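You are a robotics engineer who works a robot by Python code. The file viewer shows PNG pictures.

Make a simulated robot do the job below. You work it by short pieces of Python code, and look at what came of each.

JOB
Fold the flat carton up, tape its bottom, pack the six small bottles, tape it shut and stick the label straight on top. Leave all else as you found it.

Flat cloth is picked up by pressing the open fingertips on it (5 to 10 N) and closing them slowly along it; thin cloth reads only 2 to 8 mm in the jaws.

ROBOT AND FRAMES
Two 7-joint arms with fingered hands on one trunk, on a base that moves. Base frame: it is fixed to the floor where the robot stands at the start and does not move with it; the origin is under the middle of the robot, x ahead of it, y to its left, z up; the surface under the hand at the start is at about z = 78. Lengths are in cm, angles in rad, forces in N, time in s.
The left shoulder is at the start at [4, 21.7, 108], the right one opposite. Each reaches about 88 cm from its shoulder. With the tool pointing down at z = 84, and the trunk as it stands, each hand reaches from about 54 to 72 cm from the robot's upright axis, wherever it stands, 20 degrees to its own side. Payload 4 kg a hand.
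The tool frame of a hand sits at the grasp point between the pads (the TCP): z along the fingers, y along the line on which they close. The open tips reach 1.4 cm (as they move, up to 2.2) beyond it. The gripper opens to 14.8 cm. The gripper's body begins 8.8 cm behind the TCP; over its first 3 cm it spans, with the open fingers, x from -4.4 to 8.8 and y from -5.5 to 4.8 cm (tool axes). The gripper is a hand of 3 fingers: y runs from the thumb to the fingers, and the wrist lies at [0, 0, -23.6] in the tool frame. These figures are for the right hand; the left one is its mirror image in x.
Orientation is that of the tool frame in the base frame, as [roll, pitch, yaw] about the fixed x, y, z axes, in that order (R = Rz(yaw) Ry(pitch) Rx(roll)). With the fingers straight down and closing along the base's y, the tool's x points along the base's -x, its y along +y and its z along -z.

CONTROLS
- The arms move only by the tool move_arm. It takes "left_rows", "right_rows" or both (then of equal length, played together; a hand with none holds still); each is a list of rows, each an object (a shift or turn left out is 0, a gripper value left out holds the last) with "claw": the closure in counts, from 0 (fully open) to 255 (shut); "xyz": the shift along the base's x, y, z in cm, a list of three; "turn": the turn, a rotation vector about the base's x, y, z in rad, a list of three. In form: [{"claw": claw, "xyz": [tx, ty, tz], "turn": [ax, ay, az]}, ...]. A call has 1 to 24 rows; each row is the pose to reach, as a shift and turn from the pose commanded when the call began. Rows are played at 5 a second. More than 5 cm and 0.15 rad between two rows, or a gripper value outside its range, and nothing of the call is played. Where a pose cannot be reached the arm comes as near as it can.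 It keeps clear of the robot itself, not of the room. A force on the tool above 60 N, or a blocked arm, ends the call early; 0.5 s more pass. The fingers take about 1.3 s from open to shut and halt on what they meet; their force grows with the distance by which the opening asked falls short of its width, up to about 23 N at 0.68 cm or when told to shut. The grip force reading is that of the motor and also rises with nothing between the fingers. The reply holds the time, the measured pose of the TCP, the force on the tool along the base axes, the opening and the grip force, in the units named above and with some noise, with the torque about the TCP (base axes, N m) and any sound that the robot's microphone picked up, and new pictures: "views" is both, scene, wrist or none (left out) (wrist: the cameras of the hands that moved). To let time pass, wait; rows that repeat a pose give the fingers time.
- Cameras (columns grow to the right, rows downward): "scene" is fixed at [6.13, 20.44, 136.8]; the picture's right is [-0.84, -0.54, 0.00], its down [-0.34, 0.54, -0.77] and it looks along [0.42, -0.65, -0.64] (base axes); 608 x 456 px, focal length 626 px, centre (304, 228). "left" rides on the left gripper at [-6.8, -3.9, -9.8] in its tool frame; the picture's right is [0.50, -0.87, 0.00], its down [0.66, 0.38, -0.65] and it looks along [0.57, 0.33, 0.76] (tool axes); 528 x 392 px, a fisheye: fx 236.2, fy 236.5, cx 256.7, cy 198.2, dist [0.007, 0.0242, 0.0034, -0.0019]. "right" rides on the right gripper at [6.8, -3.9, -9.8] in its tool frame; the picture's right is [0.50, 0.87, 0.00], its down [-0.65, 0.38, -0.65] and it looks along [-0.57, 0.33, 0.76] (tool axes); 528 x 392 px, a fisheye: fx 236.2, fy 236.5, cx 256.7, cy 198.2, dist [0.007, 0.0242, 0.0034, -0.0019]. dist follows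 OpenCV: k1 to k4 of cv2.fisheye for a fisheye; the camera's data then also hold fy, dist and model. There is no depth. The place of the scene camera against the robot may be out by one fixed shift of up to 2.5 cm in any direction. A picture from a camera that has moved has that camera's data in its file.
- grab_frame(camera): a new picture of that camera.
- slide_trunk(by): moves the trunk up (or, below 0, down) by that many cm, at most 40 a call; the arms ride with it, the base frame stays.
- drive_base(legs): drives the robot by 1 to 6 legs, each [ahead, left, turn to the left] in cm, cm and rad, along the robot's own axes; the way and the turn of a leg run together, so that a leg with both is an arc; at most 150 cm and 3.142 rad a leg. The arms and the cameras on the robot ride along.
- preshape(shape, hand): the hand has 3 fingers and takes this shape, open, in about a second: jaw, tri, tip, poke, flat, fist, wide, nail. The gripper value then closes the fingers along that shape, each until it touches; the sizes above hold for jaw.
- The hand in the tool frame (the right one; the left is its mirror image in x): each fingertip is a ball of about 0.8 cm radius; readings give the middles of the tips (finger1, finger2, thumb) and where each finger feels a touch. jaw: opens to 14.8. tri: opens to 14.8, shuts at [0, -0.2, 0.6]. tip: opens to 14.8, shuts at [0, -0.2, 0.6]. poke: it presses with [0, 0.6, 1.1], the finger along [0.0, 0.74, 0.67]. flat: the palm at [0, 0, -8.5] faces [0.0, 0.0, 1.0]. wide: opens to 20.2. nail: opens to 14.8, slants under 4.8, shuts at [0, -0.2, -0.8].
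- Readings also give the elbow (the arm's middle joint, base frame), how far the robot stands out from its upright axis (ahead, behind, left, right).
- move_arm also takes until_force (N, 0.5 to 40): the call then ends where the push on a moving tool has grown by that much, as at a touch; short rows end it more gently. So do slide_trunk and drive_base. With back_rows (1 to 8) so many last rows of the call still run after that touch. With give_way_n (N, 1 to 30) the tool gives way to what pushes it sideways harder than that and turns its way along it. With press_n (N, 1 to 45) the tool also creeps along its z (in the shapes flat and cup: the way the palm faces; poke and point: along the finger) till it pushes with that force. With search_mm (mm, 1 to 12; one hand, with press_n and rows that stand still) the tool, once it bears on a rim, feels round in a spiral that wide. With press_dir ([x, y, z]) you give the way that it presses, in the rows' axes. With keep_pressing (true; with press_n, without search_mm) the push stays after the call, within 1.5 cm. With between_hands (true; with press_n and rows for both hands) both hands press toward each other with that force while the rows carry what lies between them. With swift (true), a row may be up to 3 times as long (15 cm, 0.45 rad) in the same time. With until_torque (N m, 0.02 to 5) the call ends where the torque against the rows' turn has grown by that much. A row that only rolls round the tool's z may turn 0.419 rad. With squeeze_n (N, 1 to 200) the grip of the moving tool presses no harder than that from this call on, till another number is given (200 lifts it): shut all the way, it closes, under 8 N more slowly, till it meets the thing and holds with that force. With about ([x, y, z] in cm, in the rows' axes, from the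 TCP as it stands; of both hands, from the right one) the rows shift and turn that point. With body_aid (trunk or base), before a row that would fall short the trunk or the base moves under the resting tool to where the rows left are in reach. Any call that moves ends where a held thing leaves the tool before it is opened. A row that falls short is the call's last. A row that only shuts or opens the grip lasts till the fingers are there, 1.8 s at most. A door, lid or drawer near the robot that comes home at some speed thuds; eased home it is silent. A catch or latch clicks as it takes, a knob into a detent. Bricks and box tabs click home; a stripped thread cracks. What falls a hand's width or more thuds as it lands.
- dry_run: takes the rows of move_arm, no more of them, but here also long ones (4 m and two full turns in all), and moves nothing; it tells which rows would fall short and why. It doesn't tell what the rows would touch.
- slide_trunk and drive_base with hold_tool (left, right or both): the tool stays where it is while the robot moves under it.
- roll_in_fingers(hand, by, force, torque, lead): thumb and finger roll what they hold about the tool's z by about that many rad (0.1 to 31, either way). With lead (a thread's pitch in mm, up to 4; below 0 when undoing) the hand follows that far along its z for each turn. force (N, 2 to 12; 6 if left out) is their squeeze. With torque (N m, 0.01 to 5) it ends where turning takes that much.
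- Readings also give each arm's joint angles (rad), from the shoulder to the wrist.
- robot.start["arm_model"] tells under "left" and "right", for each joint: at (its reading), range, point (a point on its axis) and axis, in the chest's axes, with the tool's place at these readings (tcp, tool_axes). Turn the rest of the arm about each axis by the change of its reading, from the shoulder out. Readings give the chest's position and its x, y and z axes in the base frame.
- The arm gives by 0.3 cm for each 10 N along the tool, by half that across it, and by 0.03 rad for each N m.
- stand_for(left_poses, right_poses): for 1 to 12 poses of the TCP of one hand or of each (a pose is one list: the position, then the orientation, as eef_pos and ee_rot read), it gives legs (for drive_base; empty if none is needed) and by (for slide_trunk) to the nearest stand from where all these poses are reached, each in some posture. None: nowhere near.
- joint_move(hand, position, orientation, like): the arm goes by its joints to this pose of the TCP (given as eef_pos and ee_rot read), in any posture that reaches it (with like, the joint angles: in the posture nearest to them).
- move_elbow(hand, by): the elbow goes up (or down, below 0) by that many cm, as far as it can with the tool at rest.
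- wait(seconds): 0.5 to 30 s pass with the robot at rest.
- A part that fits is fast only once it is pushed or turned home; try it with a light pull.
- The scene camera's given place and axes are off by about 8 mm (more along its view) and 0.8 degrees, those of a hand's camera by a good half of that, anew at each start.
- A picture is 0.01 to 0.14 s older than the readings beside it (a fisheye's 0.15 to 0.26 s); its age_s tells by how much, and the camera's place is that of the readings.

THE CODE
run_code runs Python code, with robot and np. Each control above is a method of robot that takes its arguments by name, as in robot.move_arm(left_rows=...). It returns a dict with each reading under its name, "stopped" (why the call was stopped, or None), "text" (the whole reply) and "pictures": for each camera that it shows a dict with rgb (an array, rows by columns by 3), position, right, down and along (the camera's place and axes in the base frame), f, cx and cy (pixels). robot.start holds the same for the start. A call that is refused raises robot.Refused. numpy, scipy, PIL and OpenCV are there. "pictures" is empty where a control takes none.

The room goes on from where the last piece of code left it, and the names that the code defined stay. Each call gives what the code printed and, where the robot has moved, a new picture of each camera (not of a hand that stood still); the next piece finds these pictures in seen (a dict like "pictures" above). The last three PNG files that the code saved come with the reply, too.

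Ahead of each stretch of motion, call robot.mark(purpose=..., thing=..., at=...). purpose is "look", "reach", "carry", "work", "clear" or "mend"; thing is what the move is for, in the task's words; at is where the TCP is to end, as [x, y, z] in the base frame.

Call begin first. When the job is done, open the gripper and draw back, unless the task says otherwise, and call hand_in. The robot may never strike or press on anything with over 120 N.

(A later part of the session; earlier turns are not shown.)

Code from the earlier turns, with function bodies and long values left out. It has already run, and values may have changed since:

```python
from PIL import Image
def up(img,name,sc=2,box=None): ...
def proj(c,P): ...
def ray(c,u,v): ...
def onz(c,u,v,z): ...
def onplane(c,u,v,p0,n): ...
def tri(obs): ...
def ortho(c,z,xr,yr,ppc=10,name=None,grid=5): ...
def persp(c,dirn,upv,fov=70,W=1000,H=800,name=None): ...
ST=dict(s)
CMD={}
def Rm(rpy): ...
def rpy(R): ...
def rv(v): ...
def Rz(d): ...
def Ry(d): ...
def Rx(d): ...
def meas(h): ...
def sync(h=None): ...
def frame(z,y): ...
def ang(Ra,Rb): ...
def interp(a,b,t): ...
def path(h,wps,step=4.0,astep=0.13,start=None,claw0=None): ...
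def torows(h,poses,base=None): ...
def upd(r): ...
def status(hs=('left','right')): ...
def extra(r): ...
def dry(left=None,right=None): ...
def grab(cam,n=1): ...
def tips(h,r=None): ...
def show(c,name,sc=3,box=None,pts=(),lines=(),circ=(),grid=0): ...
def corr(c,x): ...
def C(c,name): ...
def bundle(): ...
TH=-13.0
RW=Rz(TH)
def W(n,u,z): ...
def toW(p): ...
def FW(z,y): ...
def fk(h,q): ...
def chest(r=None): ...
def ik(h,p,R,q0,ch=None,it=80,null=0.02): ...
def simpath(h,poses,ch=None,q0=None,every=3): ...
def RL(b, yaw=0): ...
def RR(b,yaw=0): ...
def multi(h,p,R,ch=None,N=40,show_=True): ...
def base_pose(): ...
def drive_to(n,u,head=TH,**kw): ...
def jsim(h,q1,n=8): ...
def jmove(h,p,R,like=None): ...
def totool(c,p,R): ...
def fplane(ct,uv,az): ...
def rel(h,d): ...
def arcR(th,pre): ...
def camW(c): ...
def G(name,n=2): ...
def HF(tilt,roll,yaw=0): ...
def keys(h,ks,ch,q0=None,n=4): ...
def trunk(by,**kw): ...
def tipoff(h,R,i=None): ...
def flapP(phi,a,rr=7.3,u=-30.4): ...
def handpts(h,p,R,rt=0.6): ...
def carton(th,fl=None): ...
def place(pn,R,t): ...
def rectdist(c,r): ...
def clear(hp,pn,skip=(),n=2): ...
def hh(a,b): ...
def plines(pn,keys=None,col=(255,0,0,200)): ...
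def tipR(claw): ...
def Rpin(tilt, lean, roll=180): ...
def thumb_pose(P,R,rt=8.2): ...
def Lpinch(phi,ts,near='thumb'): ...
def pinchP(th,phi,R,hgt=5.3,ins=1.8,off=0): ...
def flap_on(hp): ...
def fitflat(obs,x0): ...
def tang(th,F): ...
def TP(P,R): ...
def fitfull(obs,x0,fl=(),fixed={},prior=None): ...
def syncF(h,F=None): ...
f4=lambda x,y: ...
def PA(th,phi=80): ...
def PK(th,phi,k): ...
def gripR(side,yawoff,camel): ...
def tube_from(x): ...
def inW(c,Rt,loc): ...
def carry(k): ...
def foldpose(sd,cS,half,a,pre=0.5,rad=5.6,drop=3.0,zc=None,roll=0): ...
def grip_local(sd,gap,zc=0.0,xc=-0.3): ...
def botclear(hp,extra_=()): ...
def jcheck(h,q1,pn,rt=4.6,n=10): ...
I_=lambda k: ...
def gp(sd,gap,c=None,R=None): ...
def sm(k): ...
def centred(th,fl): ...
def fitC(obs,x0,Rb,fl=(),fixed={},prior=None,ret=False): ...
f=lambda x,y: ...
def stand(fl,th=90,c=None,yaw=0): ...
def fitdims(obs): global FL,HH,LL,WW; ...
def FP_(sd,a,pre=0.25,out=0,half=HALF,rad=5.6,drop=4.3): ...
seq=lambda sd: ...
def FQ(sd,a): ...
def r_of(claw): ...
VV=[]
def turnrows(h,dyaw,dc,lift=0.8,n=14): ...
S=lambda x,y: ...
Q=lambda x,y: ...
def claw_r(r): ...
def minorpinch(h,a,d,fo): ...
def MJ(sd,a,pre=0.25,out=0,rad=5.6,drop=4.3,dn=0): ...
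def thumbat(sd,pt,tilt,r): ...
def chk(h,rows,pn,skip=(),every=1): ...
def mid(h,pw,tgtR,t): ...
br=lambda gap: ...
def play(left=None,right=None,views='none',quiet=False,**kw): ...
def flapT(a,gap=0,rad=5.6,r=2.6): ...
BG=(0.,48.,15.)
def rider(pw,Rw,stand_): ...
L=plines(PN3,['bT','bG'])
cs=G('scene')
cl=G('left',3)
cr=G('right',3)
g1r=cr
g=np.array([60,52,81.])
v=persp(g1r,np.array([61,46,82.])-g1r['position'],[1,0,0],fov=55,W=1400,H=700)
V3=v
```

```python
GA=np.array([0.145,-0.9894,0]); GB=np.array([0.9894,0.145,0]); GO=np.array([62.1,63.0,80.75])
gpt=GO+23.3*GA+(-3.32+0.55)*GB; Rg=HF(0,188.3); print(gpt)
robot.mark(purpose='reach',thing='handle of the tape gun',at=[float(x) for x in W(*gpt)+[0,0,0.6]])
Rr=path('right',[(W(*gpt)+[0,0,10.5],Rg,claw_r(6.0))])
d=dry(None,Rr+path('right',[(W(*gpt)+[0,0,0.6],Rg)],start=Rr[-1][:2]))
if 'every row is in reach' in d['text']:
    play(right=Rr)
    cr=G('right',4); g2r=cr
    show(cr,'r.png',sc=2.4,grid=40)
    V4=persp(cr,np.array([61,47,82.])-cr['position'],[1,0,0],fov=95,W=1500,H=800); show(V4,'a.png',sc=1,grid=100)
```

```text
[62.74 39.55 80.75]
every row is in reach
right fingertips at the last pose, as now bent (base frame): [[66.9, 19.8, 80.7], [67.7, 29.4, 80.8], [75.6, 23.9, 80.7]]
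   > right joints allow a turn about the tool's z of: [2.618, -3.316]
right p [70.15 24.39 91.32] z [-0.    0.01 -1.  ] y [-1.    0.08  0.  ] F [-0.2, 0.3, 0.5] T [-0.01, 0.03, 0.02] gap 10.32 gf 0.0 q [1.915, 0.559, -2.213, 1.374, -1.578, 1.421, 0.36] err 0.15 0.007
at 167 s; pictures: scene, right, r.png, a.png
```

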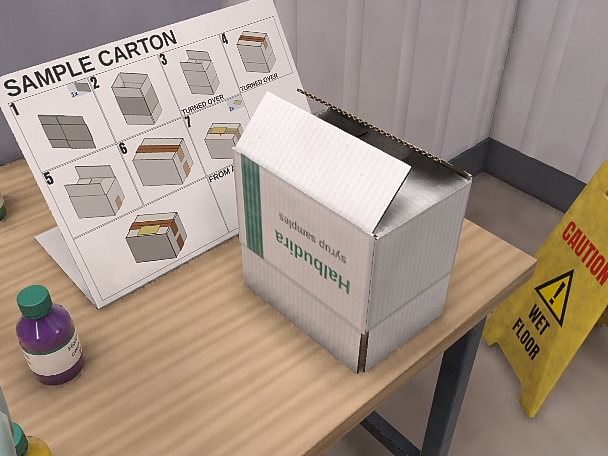

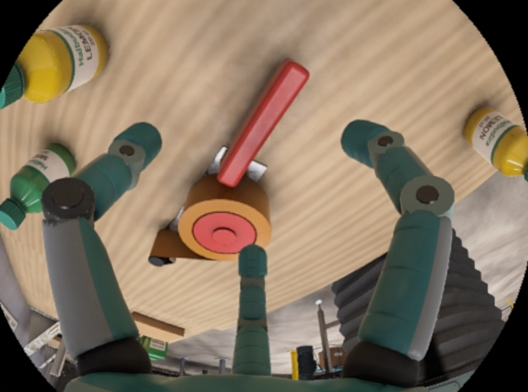

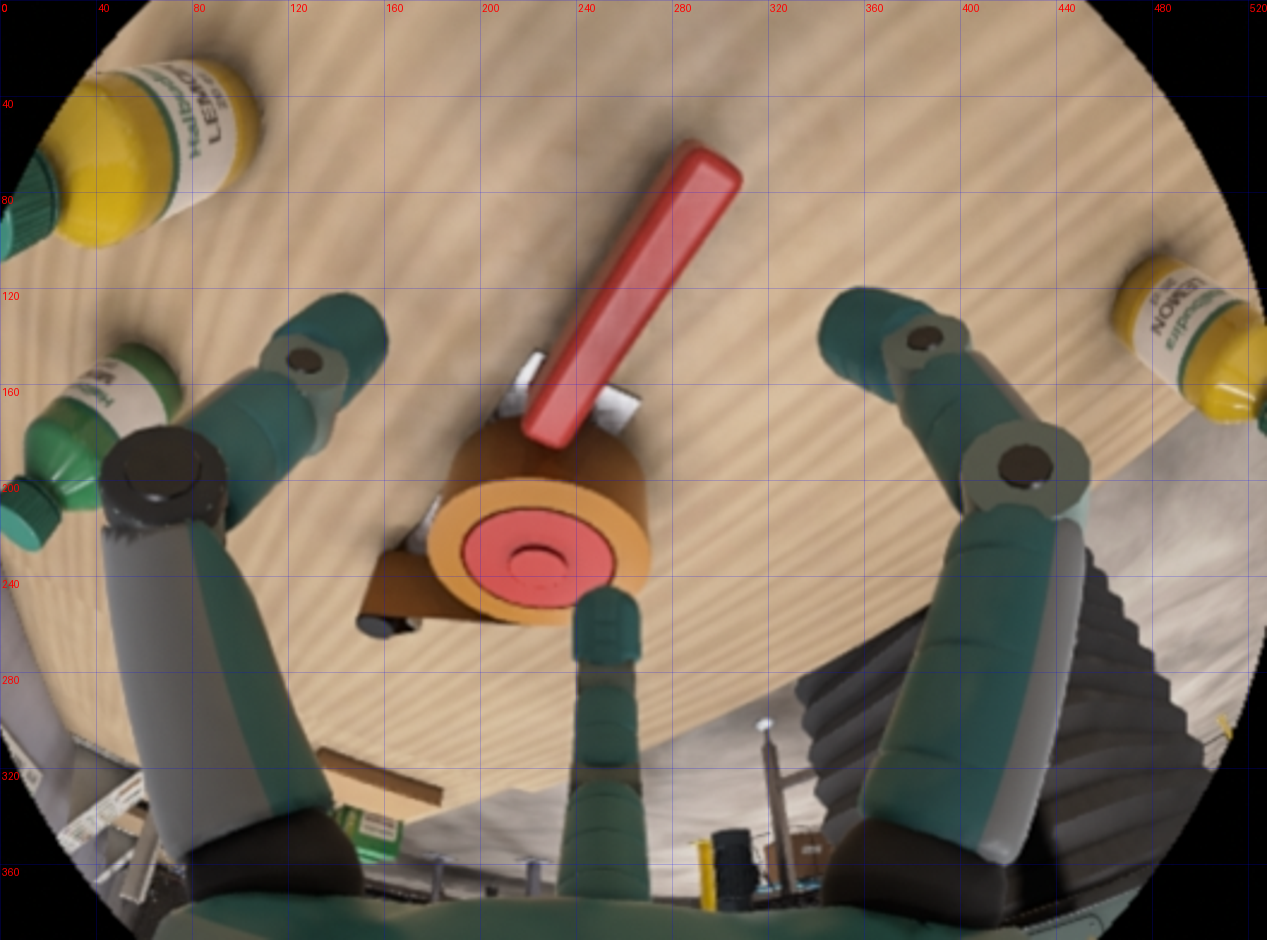

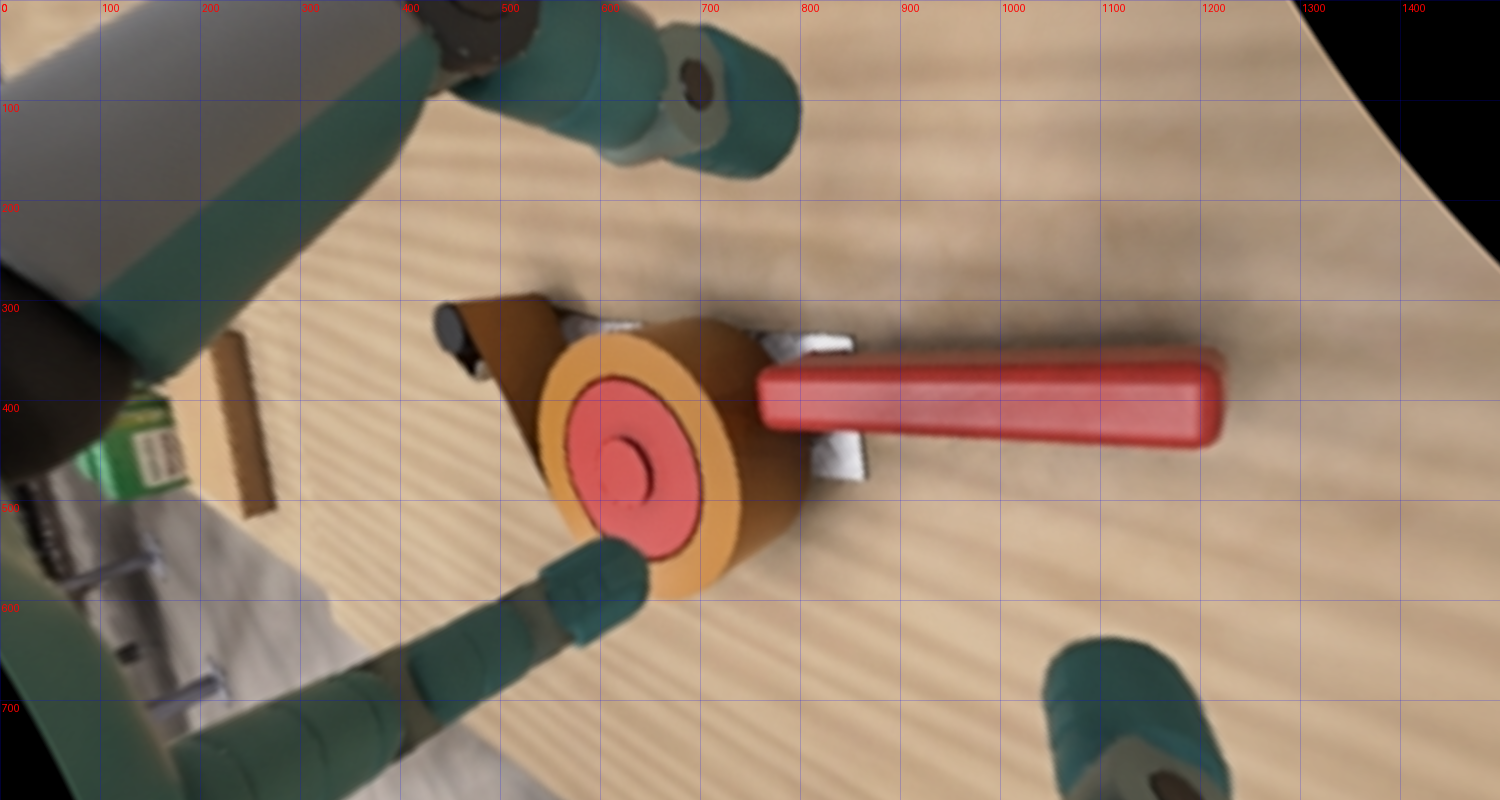

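```python
print('hub',tri([(V3,498,461),(V4,634,466)]))
print('root',tri([(V3,690,343),(V4,761,399)]))
print('end',tri([(V3,1138,272),(V4,1212,406)]))
print('roller',tri([(V4,448,326),(VV[0],320,178),(VV[1],356,210)]))
print('blade',tri([(V4,476,371),(VV[0],295,226)]),onz(V4,476,371,83.2),onz(V3,205,385,83.2))
for q in ((763,368),(765,428),(1214,365),(1212,448)): print(q,onz(V4,*q,82.3).round(2))
v=persp(cr,np.array([61.5,62,82.])-cr['position'],[1,0,0],fov=20,W=1000,H=800,name='a.png')
```

```text
hub (array([57.69, 52.02, 82.85]), [0.1, 0.1])
root (array([61.23, 46.21, 82.42]), [1.3, 1.1])
end (array([63.04, 33.76, 82.22]), [0.9, 1.2])
roller (array([62.17, 63.13, 83.25]), [3.5, 4.8, 3.4])
blade (array([60.32, 61.41, 83.28]), [0.8, 1.0]) [60.3  61.59 83.2 ] [59.93 61.86 83.2 ]
(763, 368) [62.3  46.25 82.3 ]
(765, 428) [60.21 46.15 82.3 ]
(1214, 365) [64.01 33.84 82.3 ]
(1212, 448) [62.07 33.59 82.3 ]
at 167 s; pictures: a.png
```

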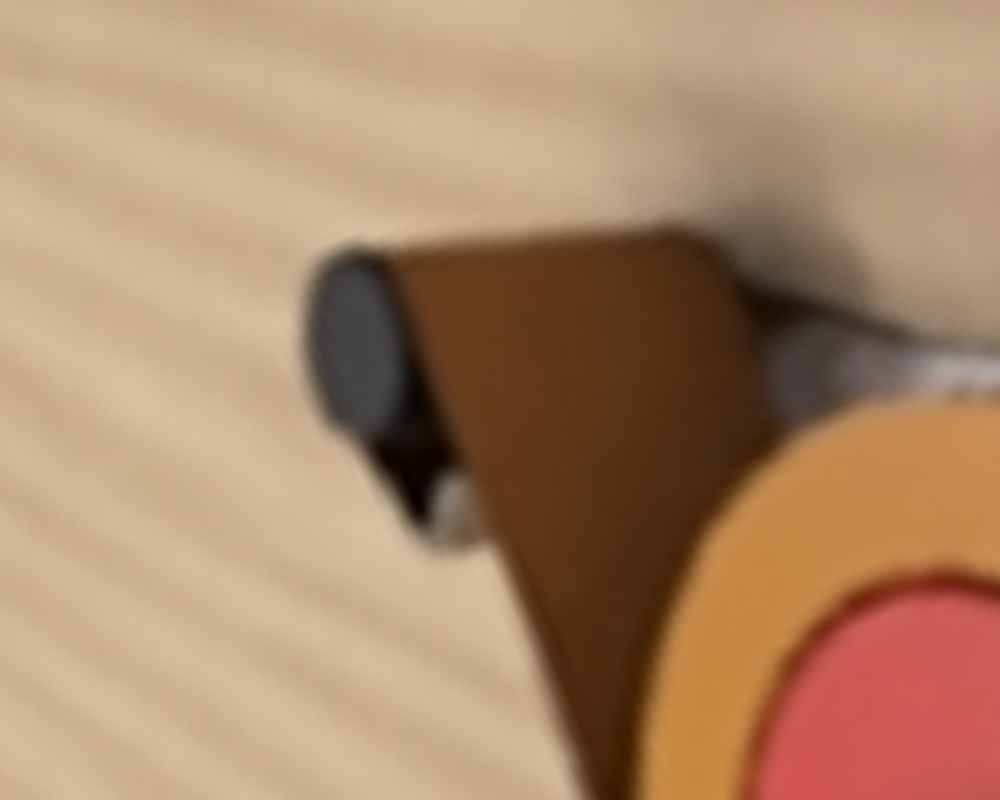

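```python
Rr=path('right',[(W(*gpt)+[0,0,0.6],Rg,claw_r(5.9),4),(None,None,claw_r(5.0),1),(None,None,claw_r(4.0),1),(None,None,claw_r(2.8),1),(None,None,255,2)])
Rr+=[Rr[-1]]*2
r=play(right=Rr); print(r['right_fingertips'])
cr=G('right',3); show(cr,'r.png',sc=2.4,grid=40)
```

```text
> left_mean force: [0.03, 0.02, 0.0]
   > right_mean force: [-0.23, 0.03, 0.04]
   > right_touch: [[0.73, 0.32, 0.41], [-0.71, 0.44, 0.32], [0.01, -1.86, 0.48]]
   > right joints allow a turn about the tool's z of: [2.618, -3.316]
right p [70.07 24.52 81.34] z [-0.    0.01 -1.  ] y [-1.    0.08  0.  ] F [0.0, 0.3, -0.5] T [0.04, -0.02, 0.03] gap 3.02 gf 22.9 q [1.716, 0.539, -2.204, 1.325, -1.632, 1.251, 0.443] err 0.11 0.006
[[0.79, 0.85, 0.07], [-0.65, 0.92, 0.18], [-0.02, -2.37, 0.48]]
at 173 s; pictures: scene, right, r.png
```

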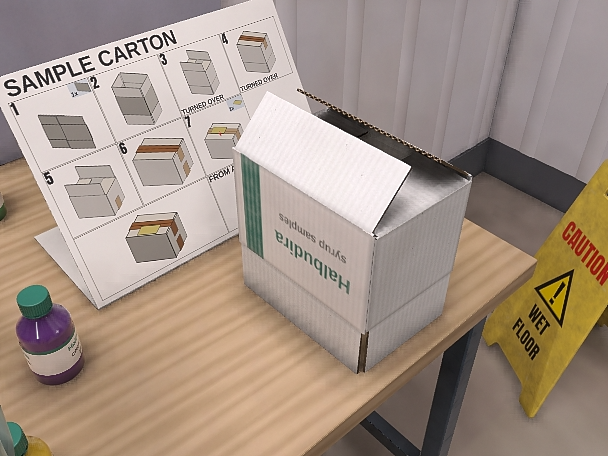

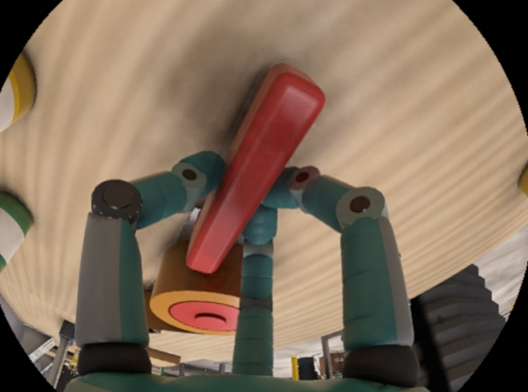

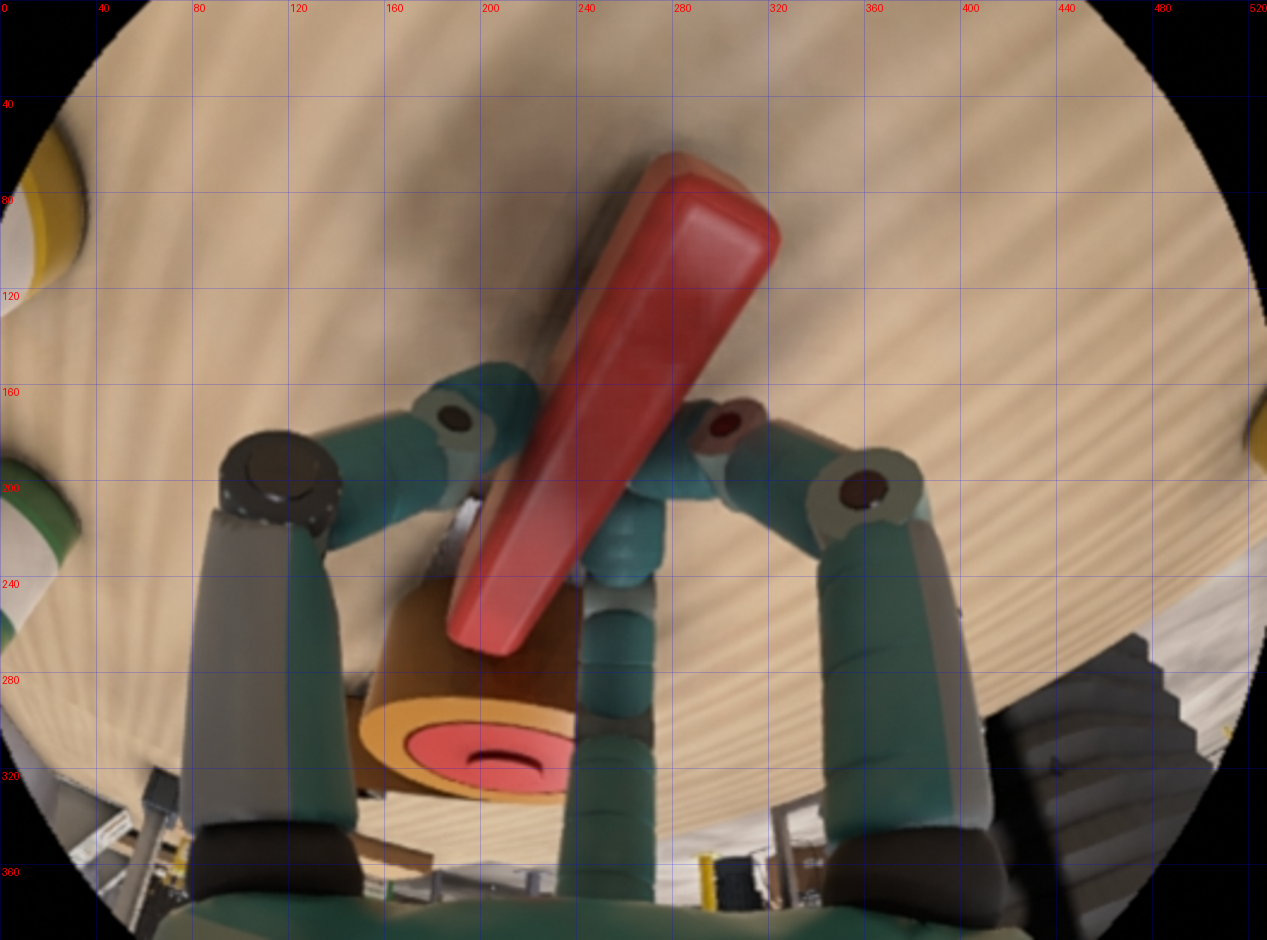

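```python
rc=np.array([57.7,52.0,80.65]); Rg2=HF(0,205.3)
robot.mark(purpose='mend',thing='take the tape gun by its round body instead',at=[float(x) for x in W(*rc)+[0,0,0.3]])
Rr=path('right',[(None,None,claw_r(4.0),2),(rel('right',(0,0,5.5)),None,claw_r(5.5),2),(W(*rc)+[0,0,8.3],Rg2,0,4)])
d=dry(None,Rr+path('right',[(W(*rc)+[0,0,0.3],Rg2)],start=Rr[-1][:2]))
if 'every row is in reach' in d['text']:
    play(right=Rr)
    cr=G('right',4); g3r=cr
    show(cr,'r.png',sc=2.4,grid=40)
    V5=persp(cr,np.array([59.5,53,82.])-cr['position'],[1,0,0],fov=85,W=1400,H=1000); show(V5,'a.png',sc=1,grid=100)
```

```text
every row is in reach
right fingertips at the last pose, as now bent (base frame): [[67.3, 36.7, 80.8], [66.9, 38.1, 80.8], [70.3, 38.2, 80.4]]
   > right joints allow a turn about the tool's z of: [2.618, -3.316]
right p [67.87 37.77 88.89] z [-0.01 -0.   -1.  ] y [-0.98 -0.21  0.01] F [0.3, 0.2, 1.2] T [0.03, 0.02, -0.01] gap 14.64 gf 0.0 q [1.84, 0.33, -2.128, 1.414, -1.614, 1.382, 0.377] err 0.11 0.007
at 175 s; pictures: scene, right, r.png, a.png
```

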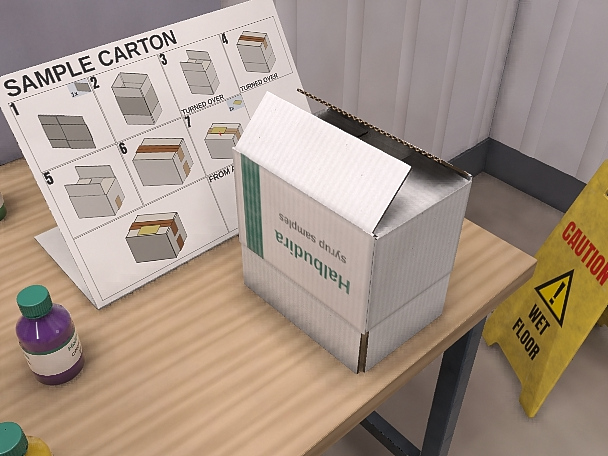

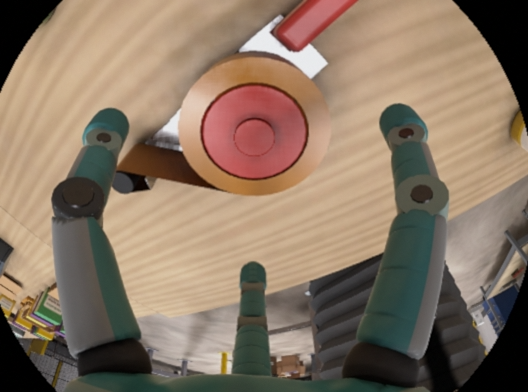

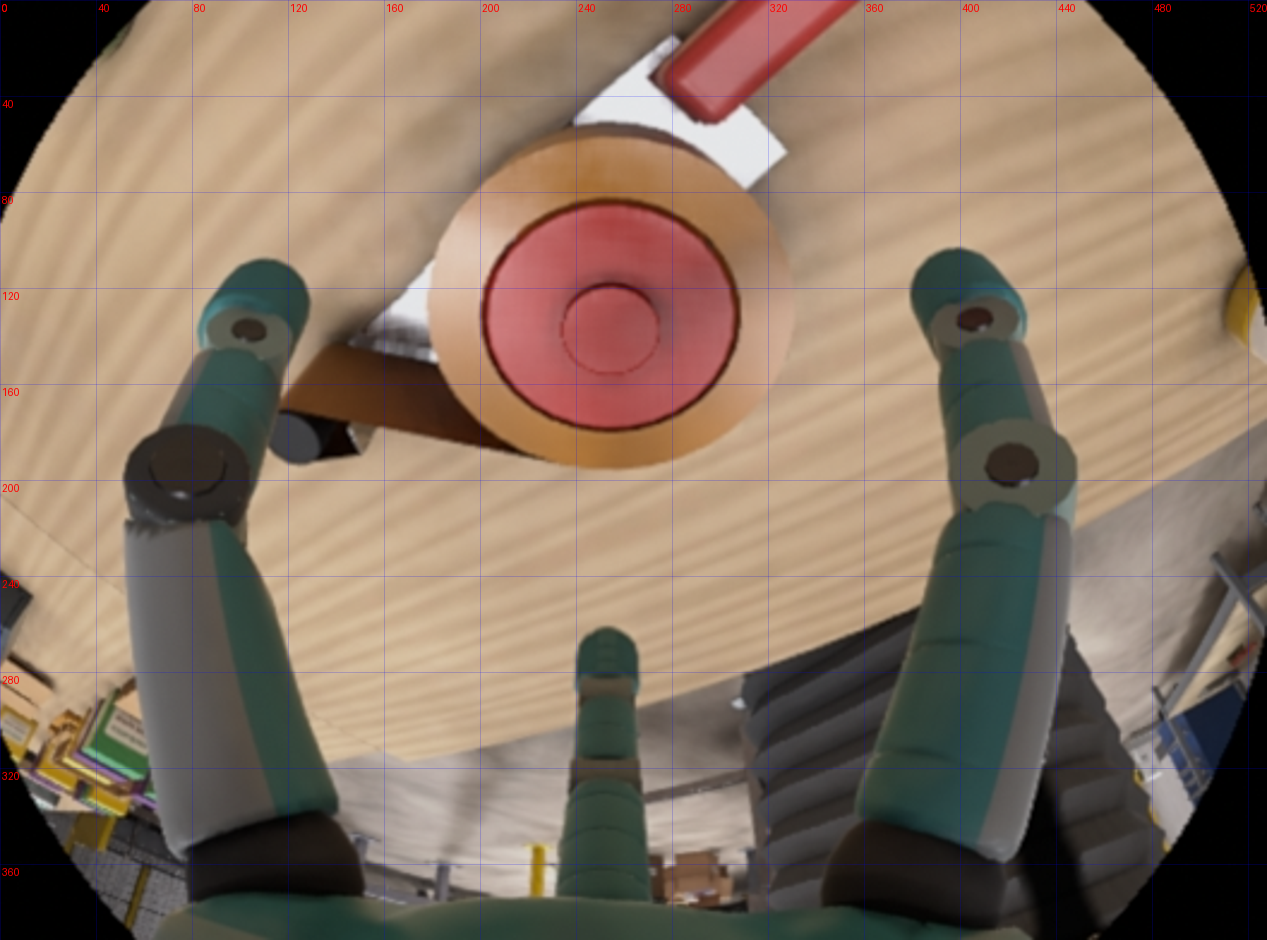

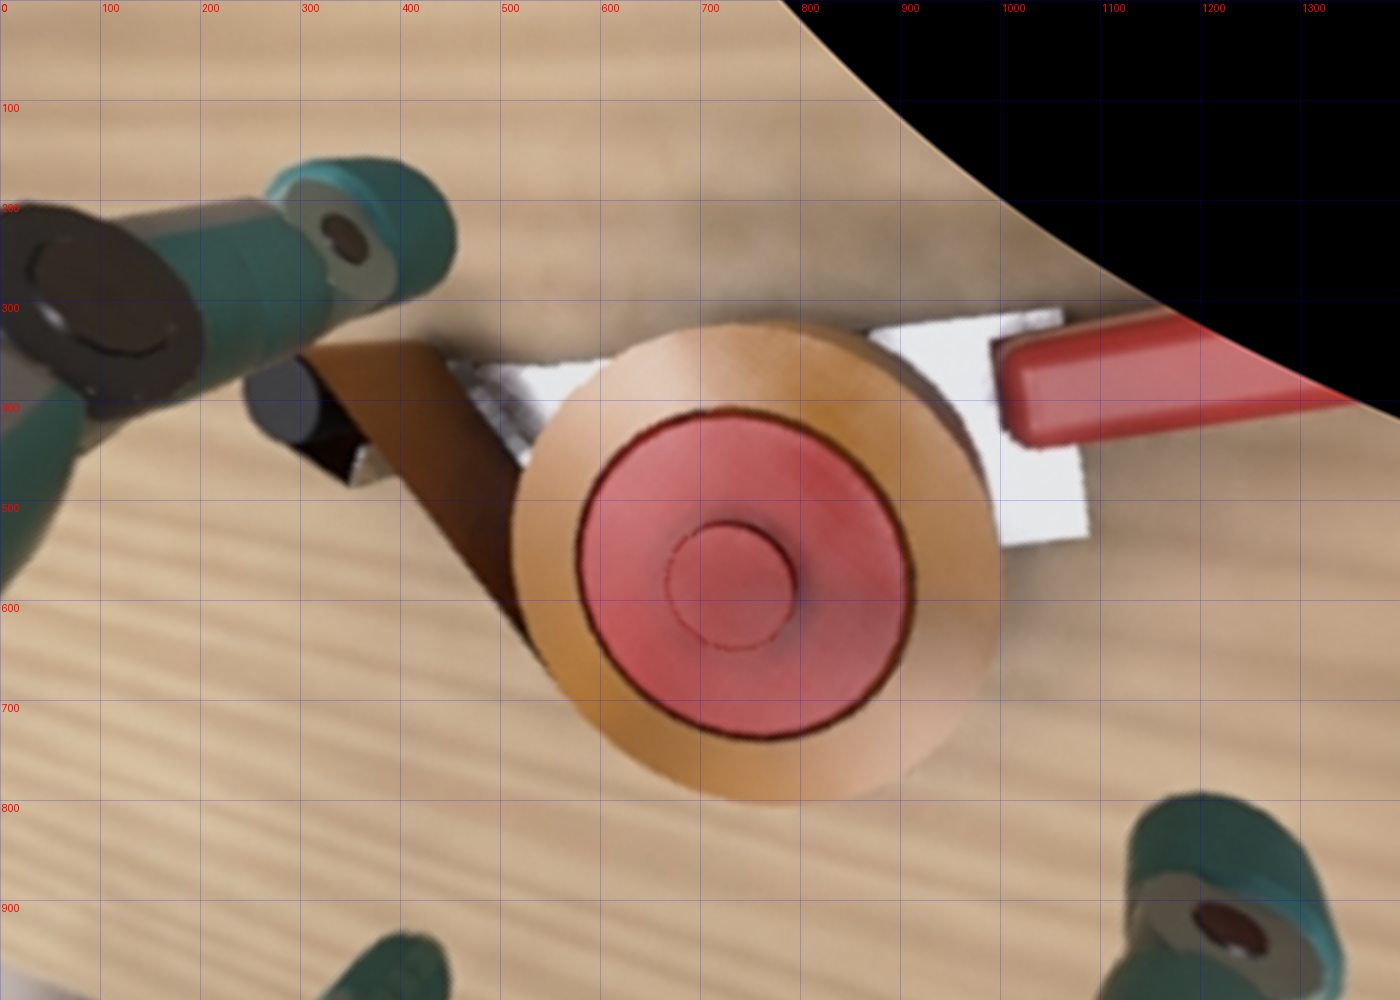

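```python
def circfit(P):
    P=np.array(P)[:,:2]; A=np.c_[2*P,np.ones(len(P))]; s=np.linalg.lstsq(A,(P**2).sum(1),rcond=None)[0]; return s[:2],np.sqrt(s[2]+s[:2]@s[:2])
hub=[(730,408),(579,555),(765,738),(912,592),(620,450),(860,460),(865,700),(630,680)]
out=[(511,530),(780,805),(1002,600),(735,323),(590,375),(940,735),(600,728)]
for z in (82.8,83.2):
    print(z,circfit([onz(V5,*q,z) for q in hub]),circfit([onz(V5,*q,z) for q in out]))
    for nm,q in (('roller',(282,398)),('rol_l',(245,392)),('rol_r',(319,402)),('rol_b',(292,443)),('bl_tip',(352,486)),('bl_root',(360,445)),('blk',(297,446))): print('   ',nm,onz(V5,*q,z).round(2))
for q in ((1063,308),(1090,537),(450,360),(868,328)): print('plate',onz(V5,*q,78.3).round(2))
for q in ((1010,345),(1030,448),(1185,312),(1355,402)): print('handle',onz(V5,*q,82.3).round(2))
v=persp(g3r,np.array([61.3,62.2,82.])-g3r['position'],[1,0,0],fov=20,W=1000,H=800,name='a.png')
```

```text
82.8 (array([57.92, 51.93]), np.float64(3.880909465461725)) (array([57.94, 51.96]), np.float64(5.608619099479075))
    roller [61.56 64.22 82.8 ]
    rol_l [61.68 65.45 82.8 ]
    rol_r [61.5  63.02 82.8 ]
    rol_b [60.38 64.08 82.8 ]
    bl_tip [59.34 62.27 82.8 ]
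    bl_root [60.45 61.87 82.8 ]
    blk [60.31 63.93 82.8 ]
83.2 (array([58.08, 51.82]), np.float64(3.7815490284900037)) (array([58.09, 51.85]), np.float64(5.465025220391459))
    roller [61.62 63.79 83.2 ]
    rol_l [61.73 64.99 83.2 ]
    rol_r [61.56 62.63 83.2 ]
    rol_b [60.47 63.66 83.2 ]
    bl_tip [59.46 61.9  83.2 ]
    bl_root [60.53 61.51 83.2 ]
    blk [60.4  63.51 83.2 ]
plate [63.84 45.29 78.3 ]
plate [58.37 44.1  78.3 ]
plate [62.3  62.23 78.3 ]
plate [63.35 49.74 78.3 ]
handle [63.15 46.62 82.3 ]
handle [61.17 46.07 82.3 ]
handle [63.77 43.75 82.3 ]
handle [62.26 40.96 82.3 ]
at 175 s; pictures: a.png
```

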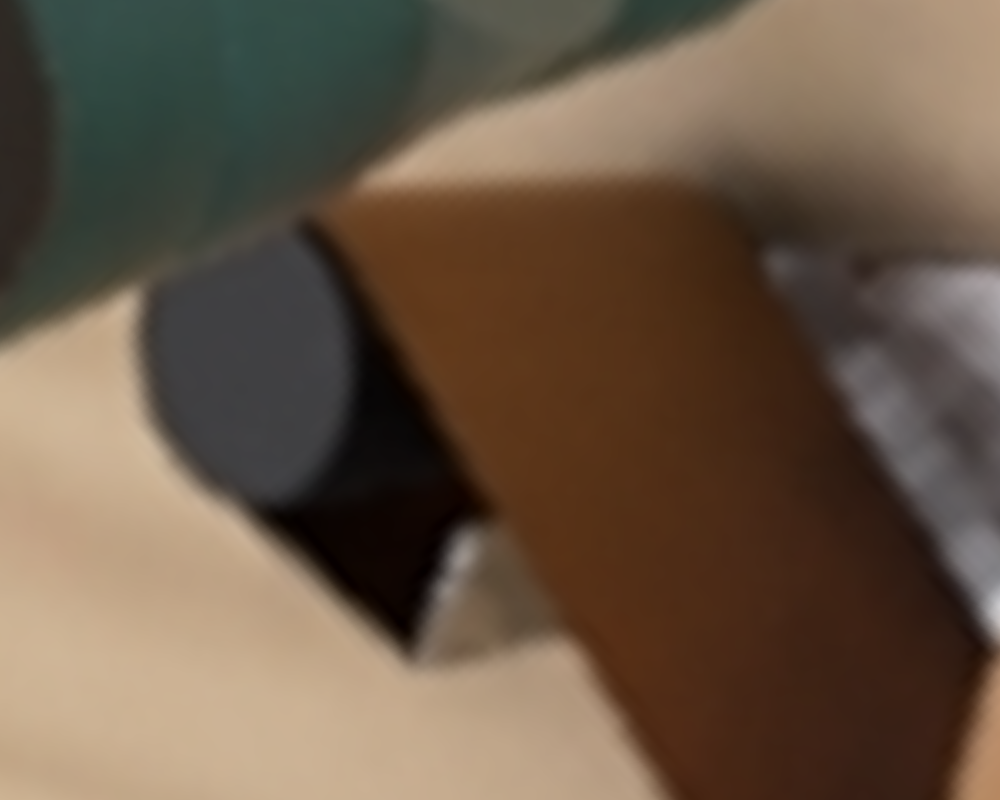

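```python
rc=np.array([58.05,51.87,80.5])
robot.mark(purpose='reach',thing='tape gun',at=[float(x) for x in W(*rc)+[0,0,0.5]])
Rr=path('right',[(W(*rc)+[0,0,0.5],Rg2,10,4),(None,None,45,1),(None,None,75,1),(None,None,255,1)])
Rr+=[Rr[-1]]*2
r=play(right=Rr); print(r['right_fingertips'])
cr=G('right',3); show(cr,'r.png',sc=2.4,grid=40)
```

```text
> left_mean force: [-0.15, 0.15, 0.02]
   > right_mean force: [-0.29, 0.07, -0.18]
   > right_touch: [[4.71, 2.66, 0.6], [-4.39, 2.51, 0.57], [0.03, -5.5, 0.57]]
   > right joints allow a turn about the tool's z of: [2.618, -3.316]
right p [68.31 37.45 80.88] z [-0.01 -0.   -1.  ] y [-0.98 -0.21  0.01] F [0.7, 0.4, 0.2] T [-0.01, 0.08, 0.09] gap 10.02 gf 23.4 q [1.682, 0.309, -2.147, 1.339, -1.669, 1.269, 0.407] err 0.15 0.009
[[5.1, 2.88, 0.57], [-4.78, 2.7, 0.64], [0.0, -5.85, 0.57]]
at 179 s; pictures: scene, right, r.png
```

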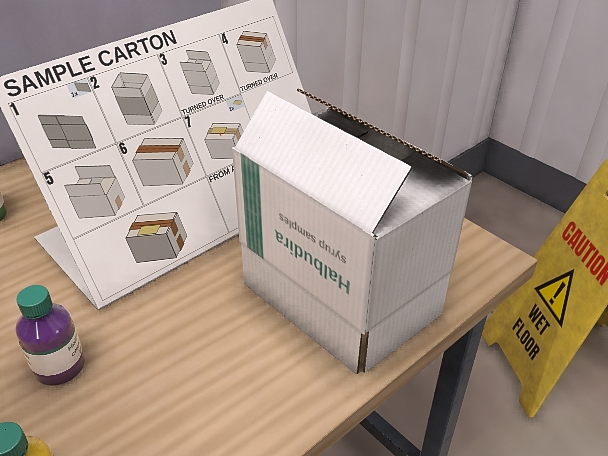

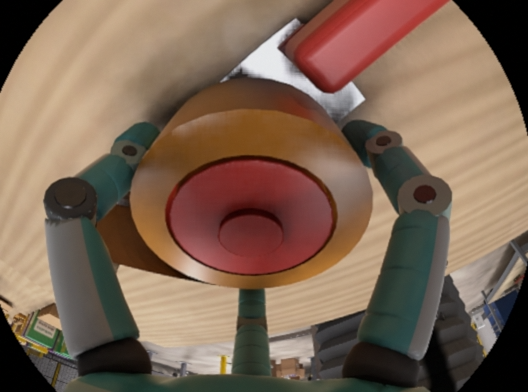

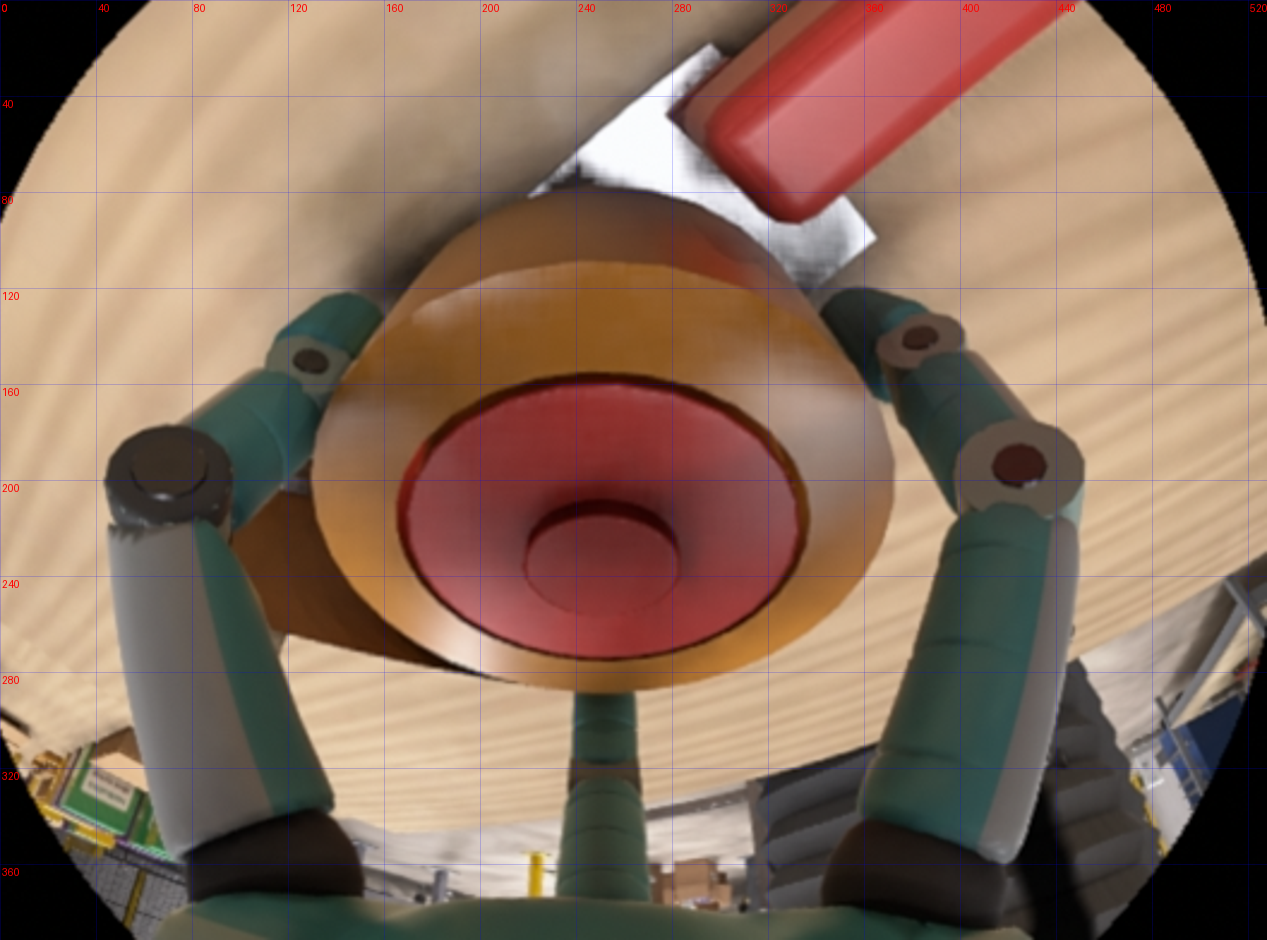

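```python
gpick=dict(cmd=(CMD['right'][0].copy(),CMD['right'][1].copy()),meas=meas('right'),base=ST['robot x, y, heading'])
GA=np.array([0.211,-0.9775,0]); GB=np.array([0.9775,0.211,0]); GO=np.array([61.62,63.72,80.75])
p_,R_=meas('right')
Rgun=RW@np.stack([GA,GB,np.cross(GA,GB)],1)
GT=(R_.T@(W(*GO)-p_),R_.T@Rgun); print(GT)   # gun frame in the tool frame
pre=G('right',3)
robot.mark(purpose='carry',thing='tape gun to the carton',at=[float(x) for x in W(57,-21,112)])
Rr=path('right',[(rel('right',(0,0,1.5)),None,None,2),(rel('right',(-1.5,0,7)),Rz(-14)@Rg2,None,3)]); Rr+=[Rr[-1]]*2
r=play(right=Rr); print(r['right_fingertips'])
cr=G('right',3); Image.fromarray(np.concatenate([pre['rgb'],cr['rgb']],1)).resize((1584,588)).save('a.png')
```

```text
(array([-9.26, -8.2 ,  0.07]), array([[ 0.97,  0.22, -0.  ],
       [ 0.22, -0.97,  0.01],
       [ 0.  , -0.01, -1.  ]]))
   > left_mean force: [-0.11, 0.06, -0.1]
   > right_mean force: [-0.34, -0.16, -3.74]
   > right_touch: [[4.72, 2.72, 0.62], [-4.35, 2.43, 0.59], [0.07, -5.45, 0.6]]
   > right joints allow a turn about the tool's z of: [2.269, -3.665]
right p [66.72 37.85 87.93] z [-0.  0. -1.] y [-1.    0.03  0.  ] F [0.3, 0.1, -4.0] T [0.05, 0.03, -0.04] gap 10.01 gf 23.1 q [1.826, 0.351, -2.115, 1.48, -1.653, 1.36, 0.684] err 0.09 0.003
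[[5.1, 2.88, 0.57], [-4.78, 2.7, 0.64], [0.0, -5.85, 0.57]]
at 180 s; pictures: scene, right, a.png
```

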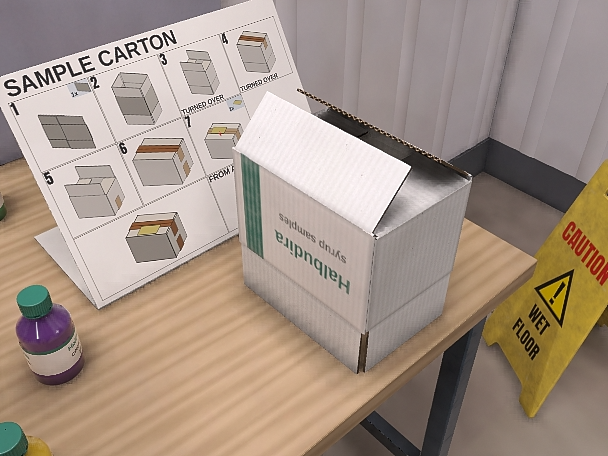

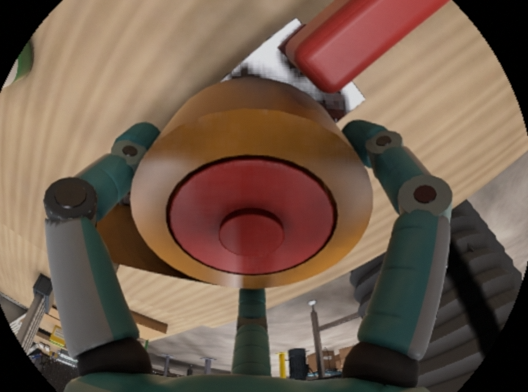

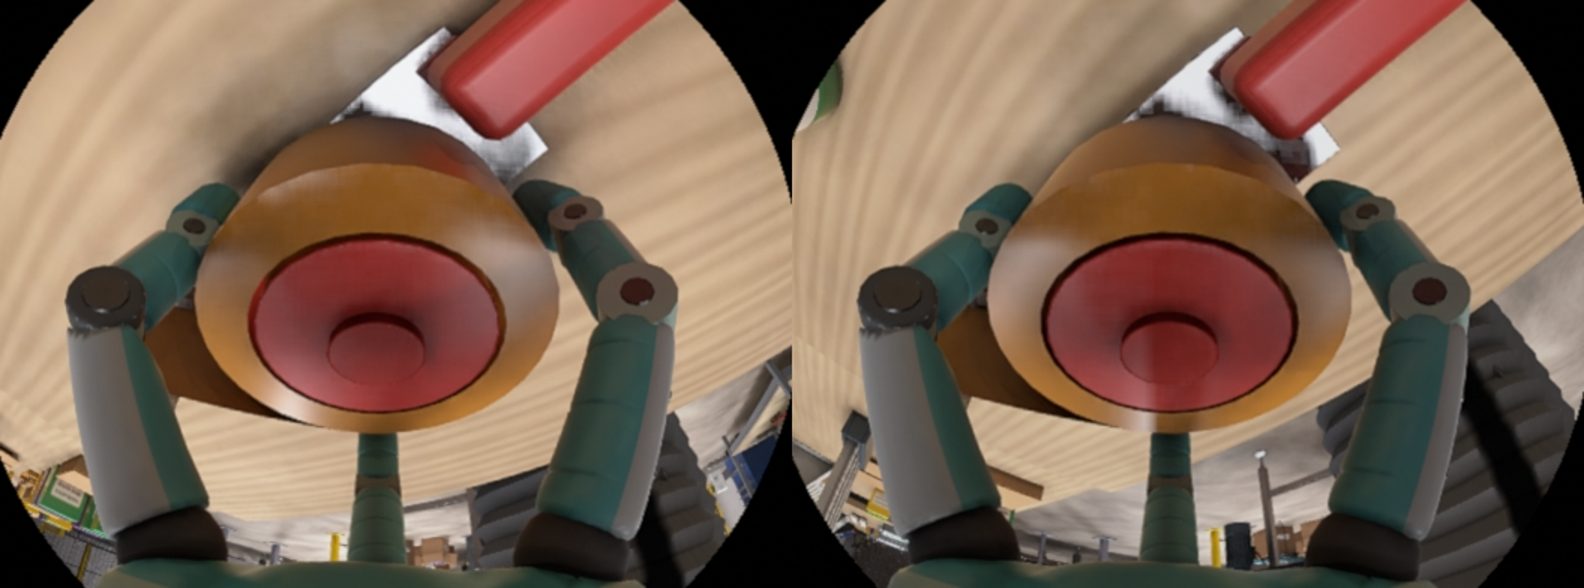

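```python
def gun2tool(o,beta,yaw=0):
    b=np.radians(beta); A=np.array([-np.sin(b),0,np.cos(b)]); B=np.array([-np.cos(b),0,-np.sin(b)])
    Rg_=RW@Rz(yaw)@np.stack([A,B,np.cross(A,B)],1); R=Rg_@GT[1].T
    return W(*o)-R@GT[0],R
def gunnow(pR=None):
    p,R=pR or meas('right'); return toW(p+R@GT[0]),RW.T@R@GT[1]
def chest_at(n,u,head,z): return W(n,u,z)+Rz(TH+head)@np.array([0.6,0,0]),Rz(TH+head)
print(chest(),base_pose())
US=-20.6
ks=[('start',*gun2tool((51.1,US,94),-5)),('edge',*gun2tool((50.5,US,100.3),10)),('mid',*gun2tool((40,US,100.5),40)),('edge2',*gun2tool((28,US,100),55)),('down',*gun2tool((27.4,US,94),50)),('cut',*gun2tool((27.4,US,94),28))]
kl=[('hold1',W(36.5,-20,100.9),HF(0,270)),('hold2',W(38,-15.5,101),HF(45,270,270))]
for st in ((-2,-3,0,122),(-4,-8,0,122),(-2,-3,0,116),(-4,0,-15,122)):
    ch=chest_at(*st); print('==',st)
    s_=multi('right',ks[0][1],ks[0][2],ch,N=20,show_=False)
    q=keys('right',ks,ch,[1.3,0.9,-1.6,1.0,-0.3,1.3,2.0]); keys('left',kl,ch,[2.1,0.3,-2.0,1.8,-1.5,1.4,2.0])
```

```text
(array([ 11.51,  47.39, 114.8 ]), array([[ 1.  , -0.04,  0.01],
       [ 0.04,  1.  ,  0.  ],
       [-0.01, -0.  ,  1.  ]])) (array([10.77, 47.31,  0.  ]), 0.039)
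== (-2, -3, 0, 122)
start    [ 1.3   0.67 -1.7   0.8  -0.42  1.73  2.11] err 0.0 0.00 elbow [ 31. -45. 114.] wrist [ 58. -44. 104.]
edge     [ 1.4   0.87 -1.62  1.2  -0.38  1.46  2.1 ] err 0.0 0.00 elbow [ 28. -50. 118.] wrist [ 54. -44. 112.]
mid      [ 1.22  1.3  -1.48  1.96 -0.31  1.07  1.68] err 0.0 0.00 elbow [ 14. -59. 118.] wrist [ 37. -44. 112.]
edge2    [ 1.    1.63 -1.52  2.38 -0.23  0.96  1.18] err 0.0 0.00 elbow [  3. -61. 122.] wrist [ 22. -44. 111.]
down     [ 0.87  1.54 -1.56  2.28 -0.24  0.97  1.09] err 0.0 0.00 elbow [  5. -61. 120.] wrist [ 23. -44. 105.]
cut      [ 0.93  1.46 -1.49  2.19 -0.26  0.99  1.6 ] err 0.0 0.00 elbow [  8. -60. 118.] wrist [ 27. -44. 106.]
hold1    [ 1.95 -0.28 -1.92  1.48 -1.53  1.4   2.77] err 0.0 0.00 elbow [ 35.   6. 134.] wrist [ 37. -20. 124.]
hold2    [ 1.3   0.35 -1.39  2.01 -2.11  1.13  2.89] err 0.0 0.00 elbow [ 36.  29. 113.] wrist [ 38.   1. 118.]
== (-4, -8, 0, 122)
start    [ 1.31  0.57 -1.7   0.76 -0.38  1.65  2.16] err 0.0 0.00 elbow [ 31. -47. 113.] wrist [ 58. -44. 104.]
edge     [ 1.41  0.77 -1.63  1.18 -0.33  1.36  2.14] err 0.0 0.00 elbow [ 28. -53. 118.] wrist [ 54. -44. 112.]
mid      [ 1.24  1.17 -1.48  1.97 -0.27  0.9   1.76] err 0.0 0.00 elbow [ 16. -62. 117.] wrist [ 37. -44. 112.]
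edge2    [ 0.97  1.47 -1.44  2.44 -0.19  0.7   1.32] err 0.0 0.00 elbow [  6. -65. 119.] wrist [ 22. -44. 111.]
down     [ 0.84  1.4  -1.48  2.33 -0.2   0.74  1.23] err 0.0 0.00 elbow [  7. -65. 116.] wrist [ 23. -44. 105.]
cut      [ 0.97  1.32 -1.5   2.22 -0.22  0.78  1.71] err 0.0 0.00 elbow [ 10. -64. 116.] wrist [ 27. -44. 106.]
hold1    [ 1.95 -0.14 -1.95  1.59 -1.55  1.37  2.75] err 0.0 0.00 elbow [ 34.   6. 134.] wrist [ 37. -20. 124.]
hold2    [ 1.47  0.5  -1.59  2.01 -1.86  0.89  2.83] err 0.0 0.00 elbow [ 34.  29. 119.] wrist [ 38.   1. 118.]
== (-2, -3, 0, 116)
start    [ 1.41  0.74 -1.7   0.94 -0.38  1.63  2.25] err 0.0 0.00 elbow [ 31. -47. 111.] wrist [ 58. -44. 104.]
edge     [ 1.53  0.9  -1.65  1.25 -0.35  1.43  2.21] err 0.0 0.00 elbow [ 27. -51. 115.] wrist [ 54. -44. 112.]
mid      [ 1.42  1.33 -1.52  2.   -0.29  1.05  1.84] err 0.0 0.00 elbow [ 14. -59. 115.] wrist [ 37. -44. 112.]
edge2    [ 1.27  1.69 -1.53  2.44 -0.23  0.96  1.43] err 0.0 0.00 elbow [  1. -61. 117.] wrist [ 22. -44. 111.]
down     [ 1.12  1.63 -1.61  2.38 -0.24  0.96  1.3 ] err 0.0 0.00 elbow [  3. -61. 116.] wrist [ 23. -44. 105.]
cut      [ 1.13  1.53 -1.51  2.27 -0.25  0.96  1.79] err 0.0 0.00 elbow [  6. -61. 114.] wrist [ 27. -44. 106.]
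hold1    [ 2.06 -0.26 -1.87  1.44 -1.44  1.48  2.68] err 0.0 0.00 elbow [ 33.   7. 132.] wrist [ 36. -20. 124.]
hold2    [ 1.5   0.36 -1.43  2.02 -1.95  1.08  2.96] err 0.0 0.00 elbow [ 37.  29. 114.] wrist [ 38.   1. 118.]
== (-4, 0, -15, 122)
start    [ 1.25  0.28 -1.24  0.47 -0.96  1.9   2.22] err 3.6 0.09 elbow [ 26. -38. 112.] wrist [ 53. -43. 106.]
edge     [ 1.38  0.2  -1.34  0.24 -1.05  2.23  1.81] err 0.0 0.00 elbow [ 28. -35. 116.] wrist [ 54. -44. 112.]
mid      [ 1.04  0.84 -1.05  1.61 -0.78  1.38  1.95] err 0.0 0.00 elbow [ 11. -52. 110.] wrist [ 37. -44. 112.]
edge2    [ 0.72  1.19 -0.92  2.12 -0.64  1.18  1.64] err 0.0 0.00 elbow [ -3. -57. 112.] wrist [ 22. -44. 111.]
down     [ 0.66  1.14 -1.    2.03 -0.69  1.21  1.58] err 0.0 0.00 elbow [ -2. -56. 109.] wrist [ 23. -44. 105.]
cut      [ 0.83  1.06 -1.11  1.9  -0.68  1.24  1.99] err 0.0 0.00 elbow [  2. -55. 110.] wrist [ 27. -44. 106.]
hold1    [ 1.94 -0.07 -1.99  1.55 -1.54  1.38  2.89] err 0.0 0.00 elbow [ 37.   6. 134.] wrist [ 37. -20. 124.]
hold2    [ 1.06  0.5  -1.07  2.11 -2.36  1.43  2.86] err 0.0 0.00 elbow [ 39.  27. 107.] wrist [ 38.   1. 118.]
at 180 s; pictures: none, as the robot has not moved
```

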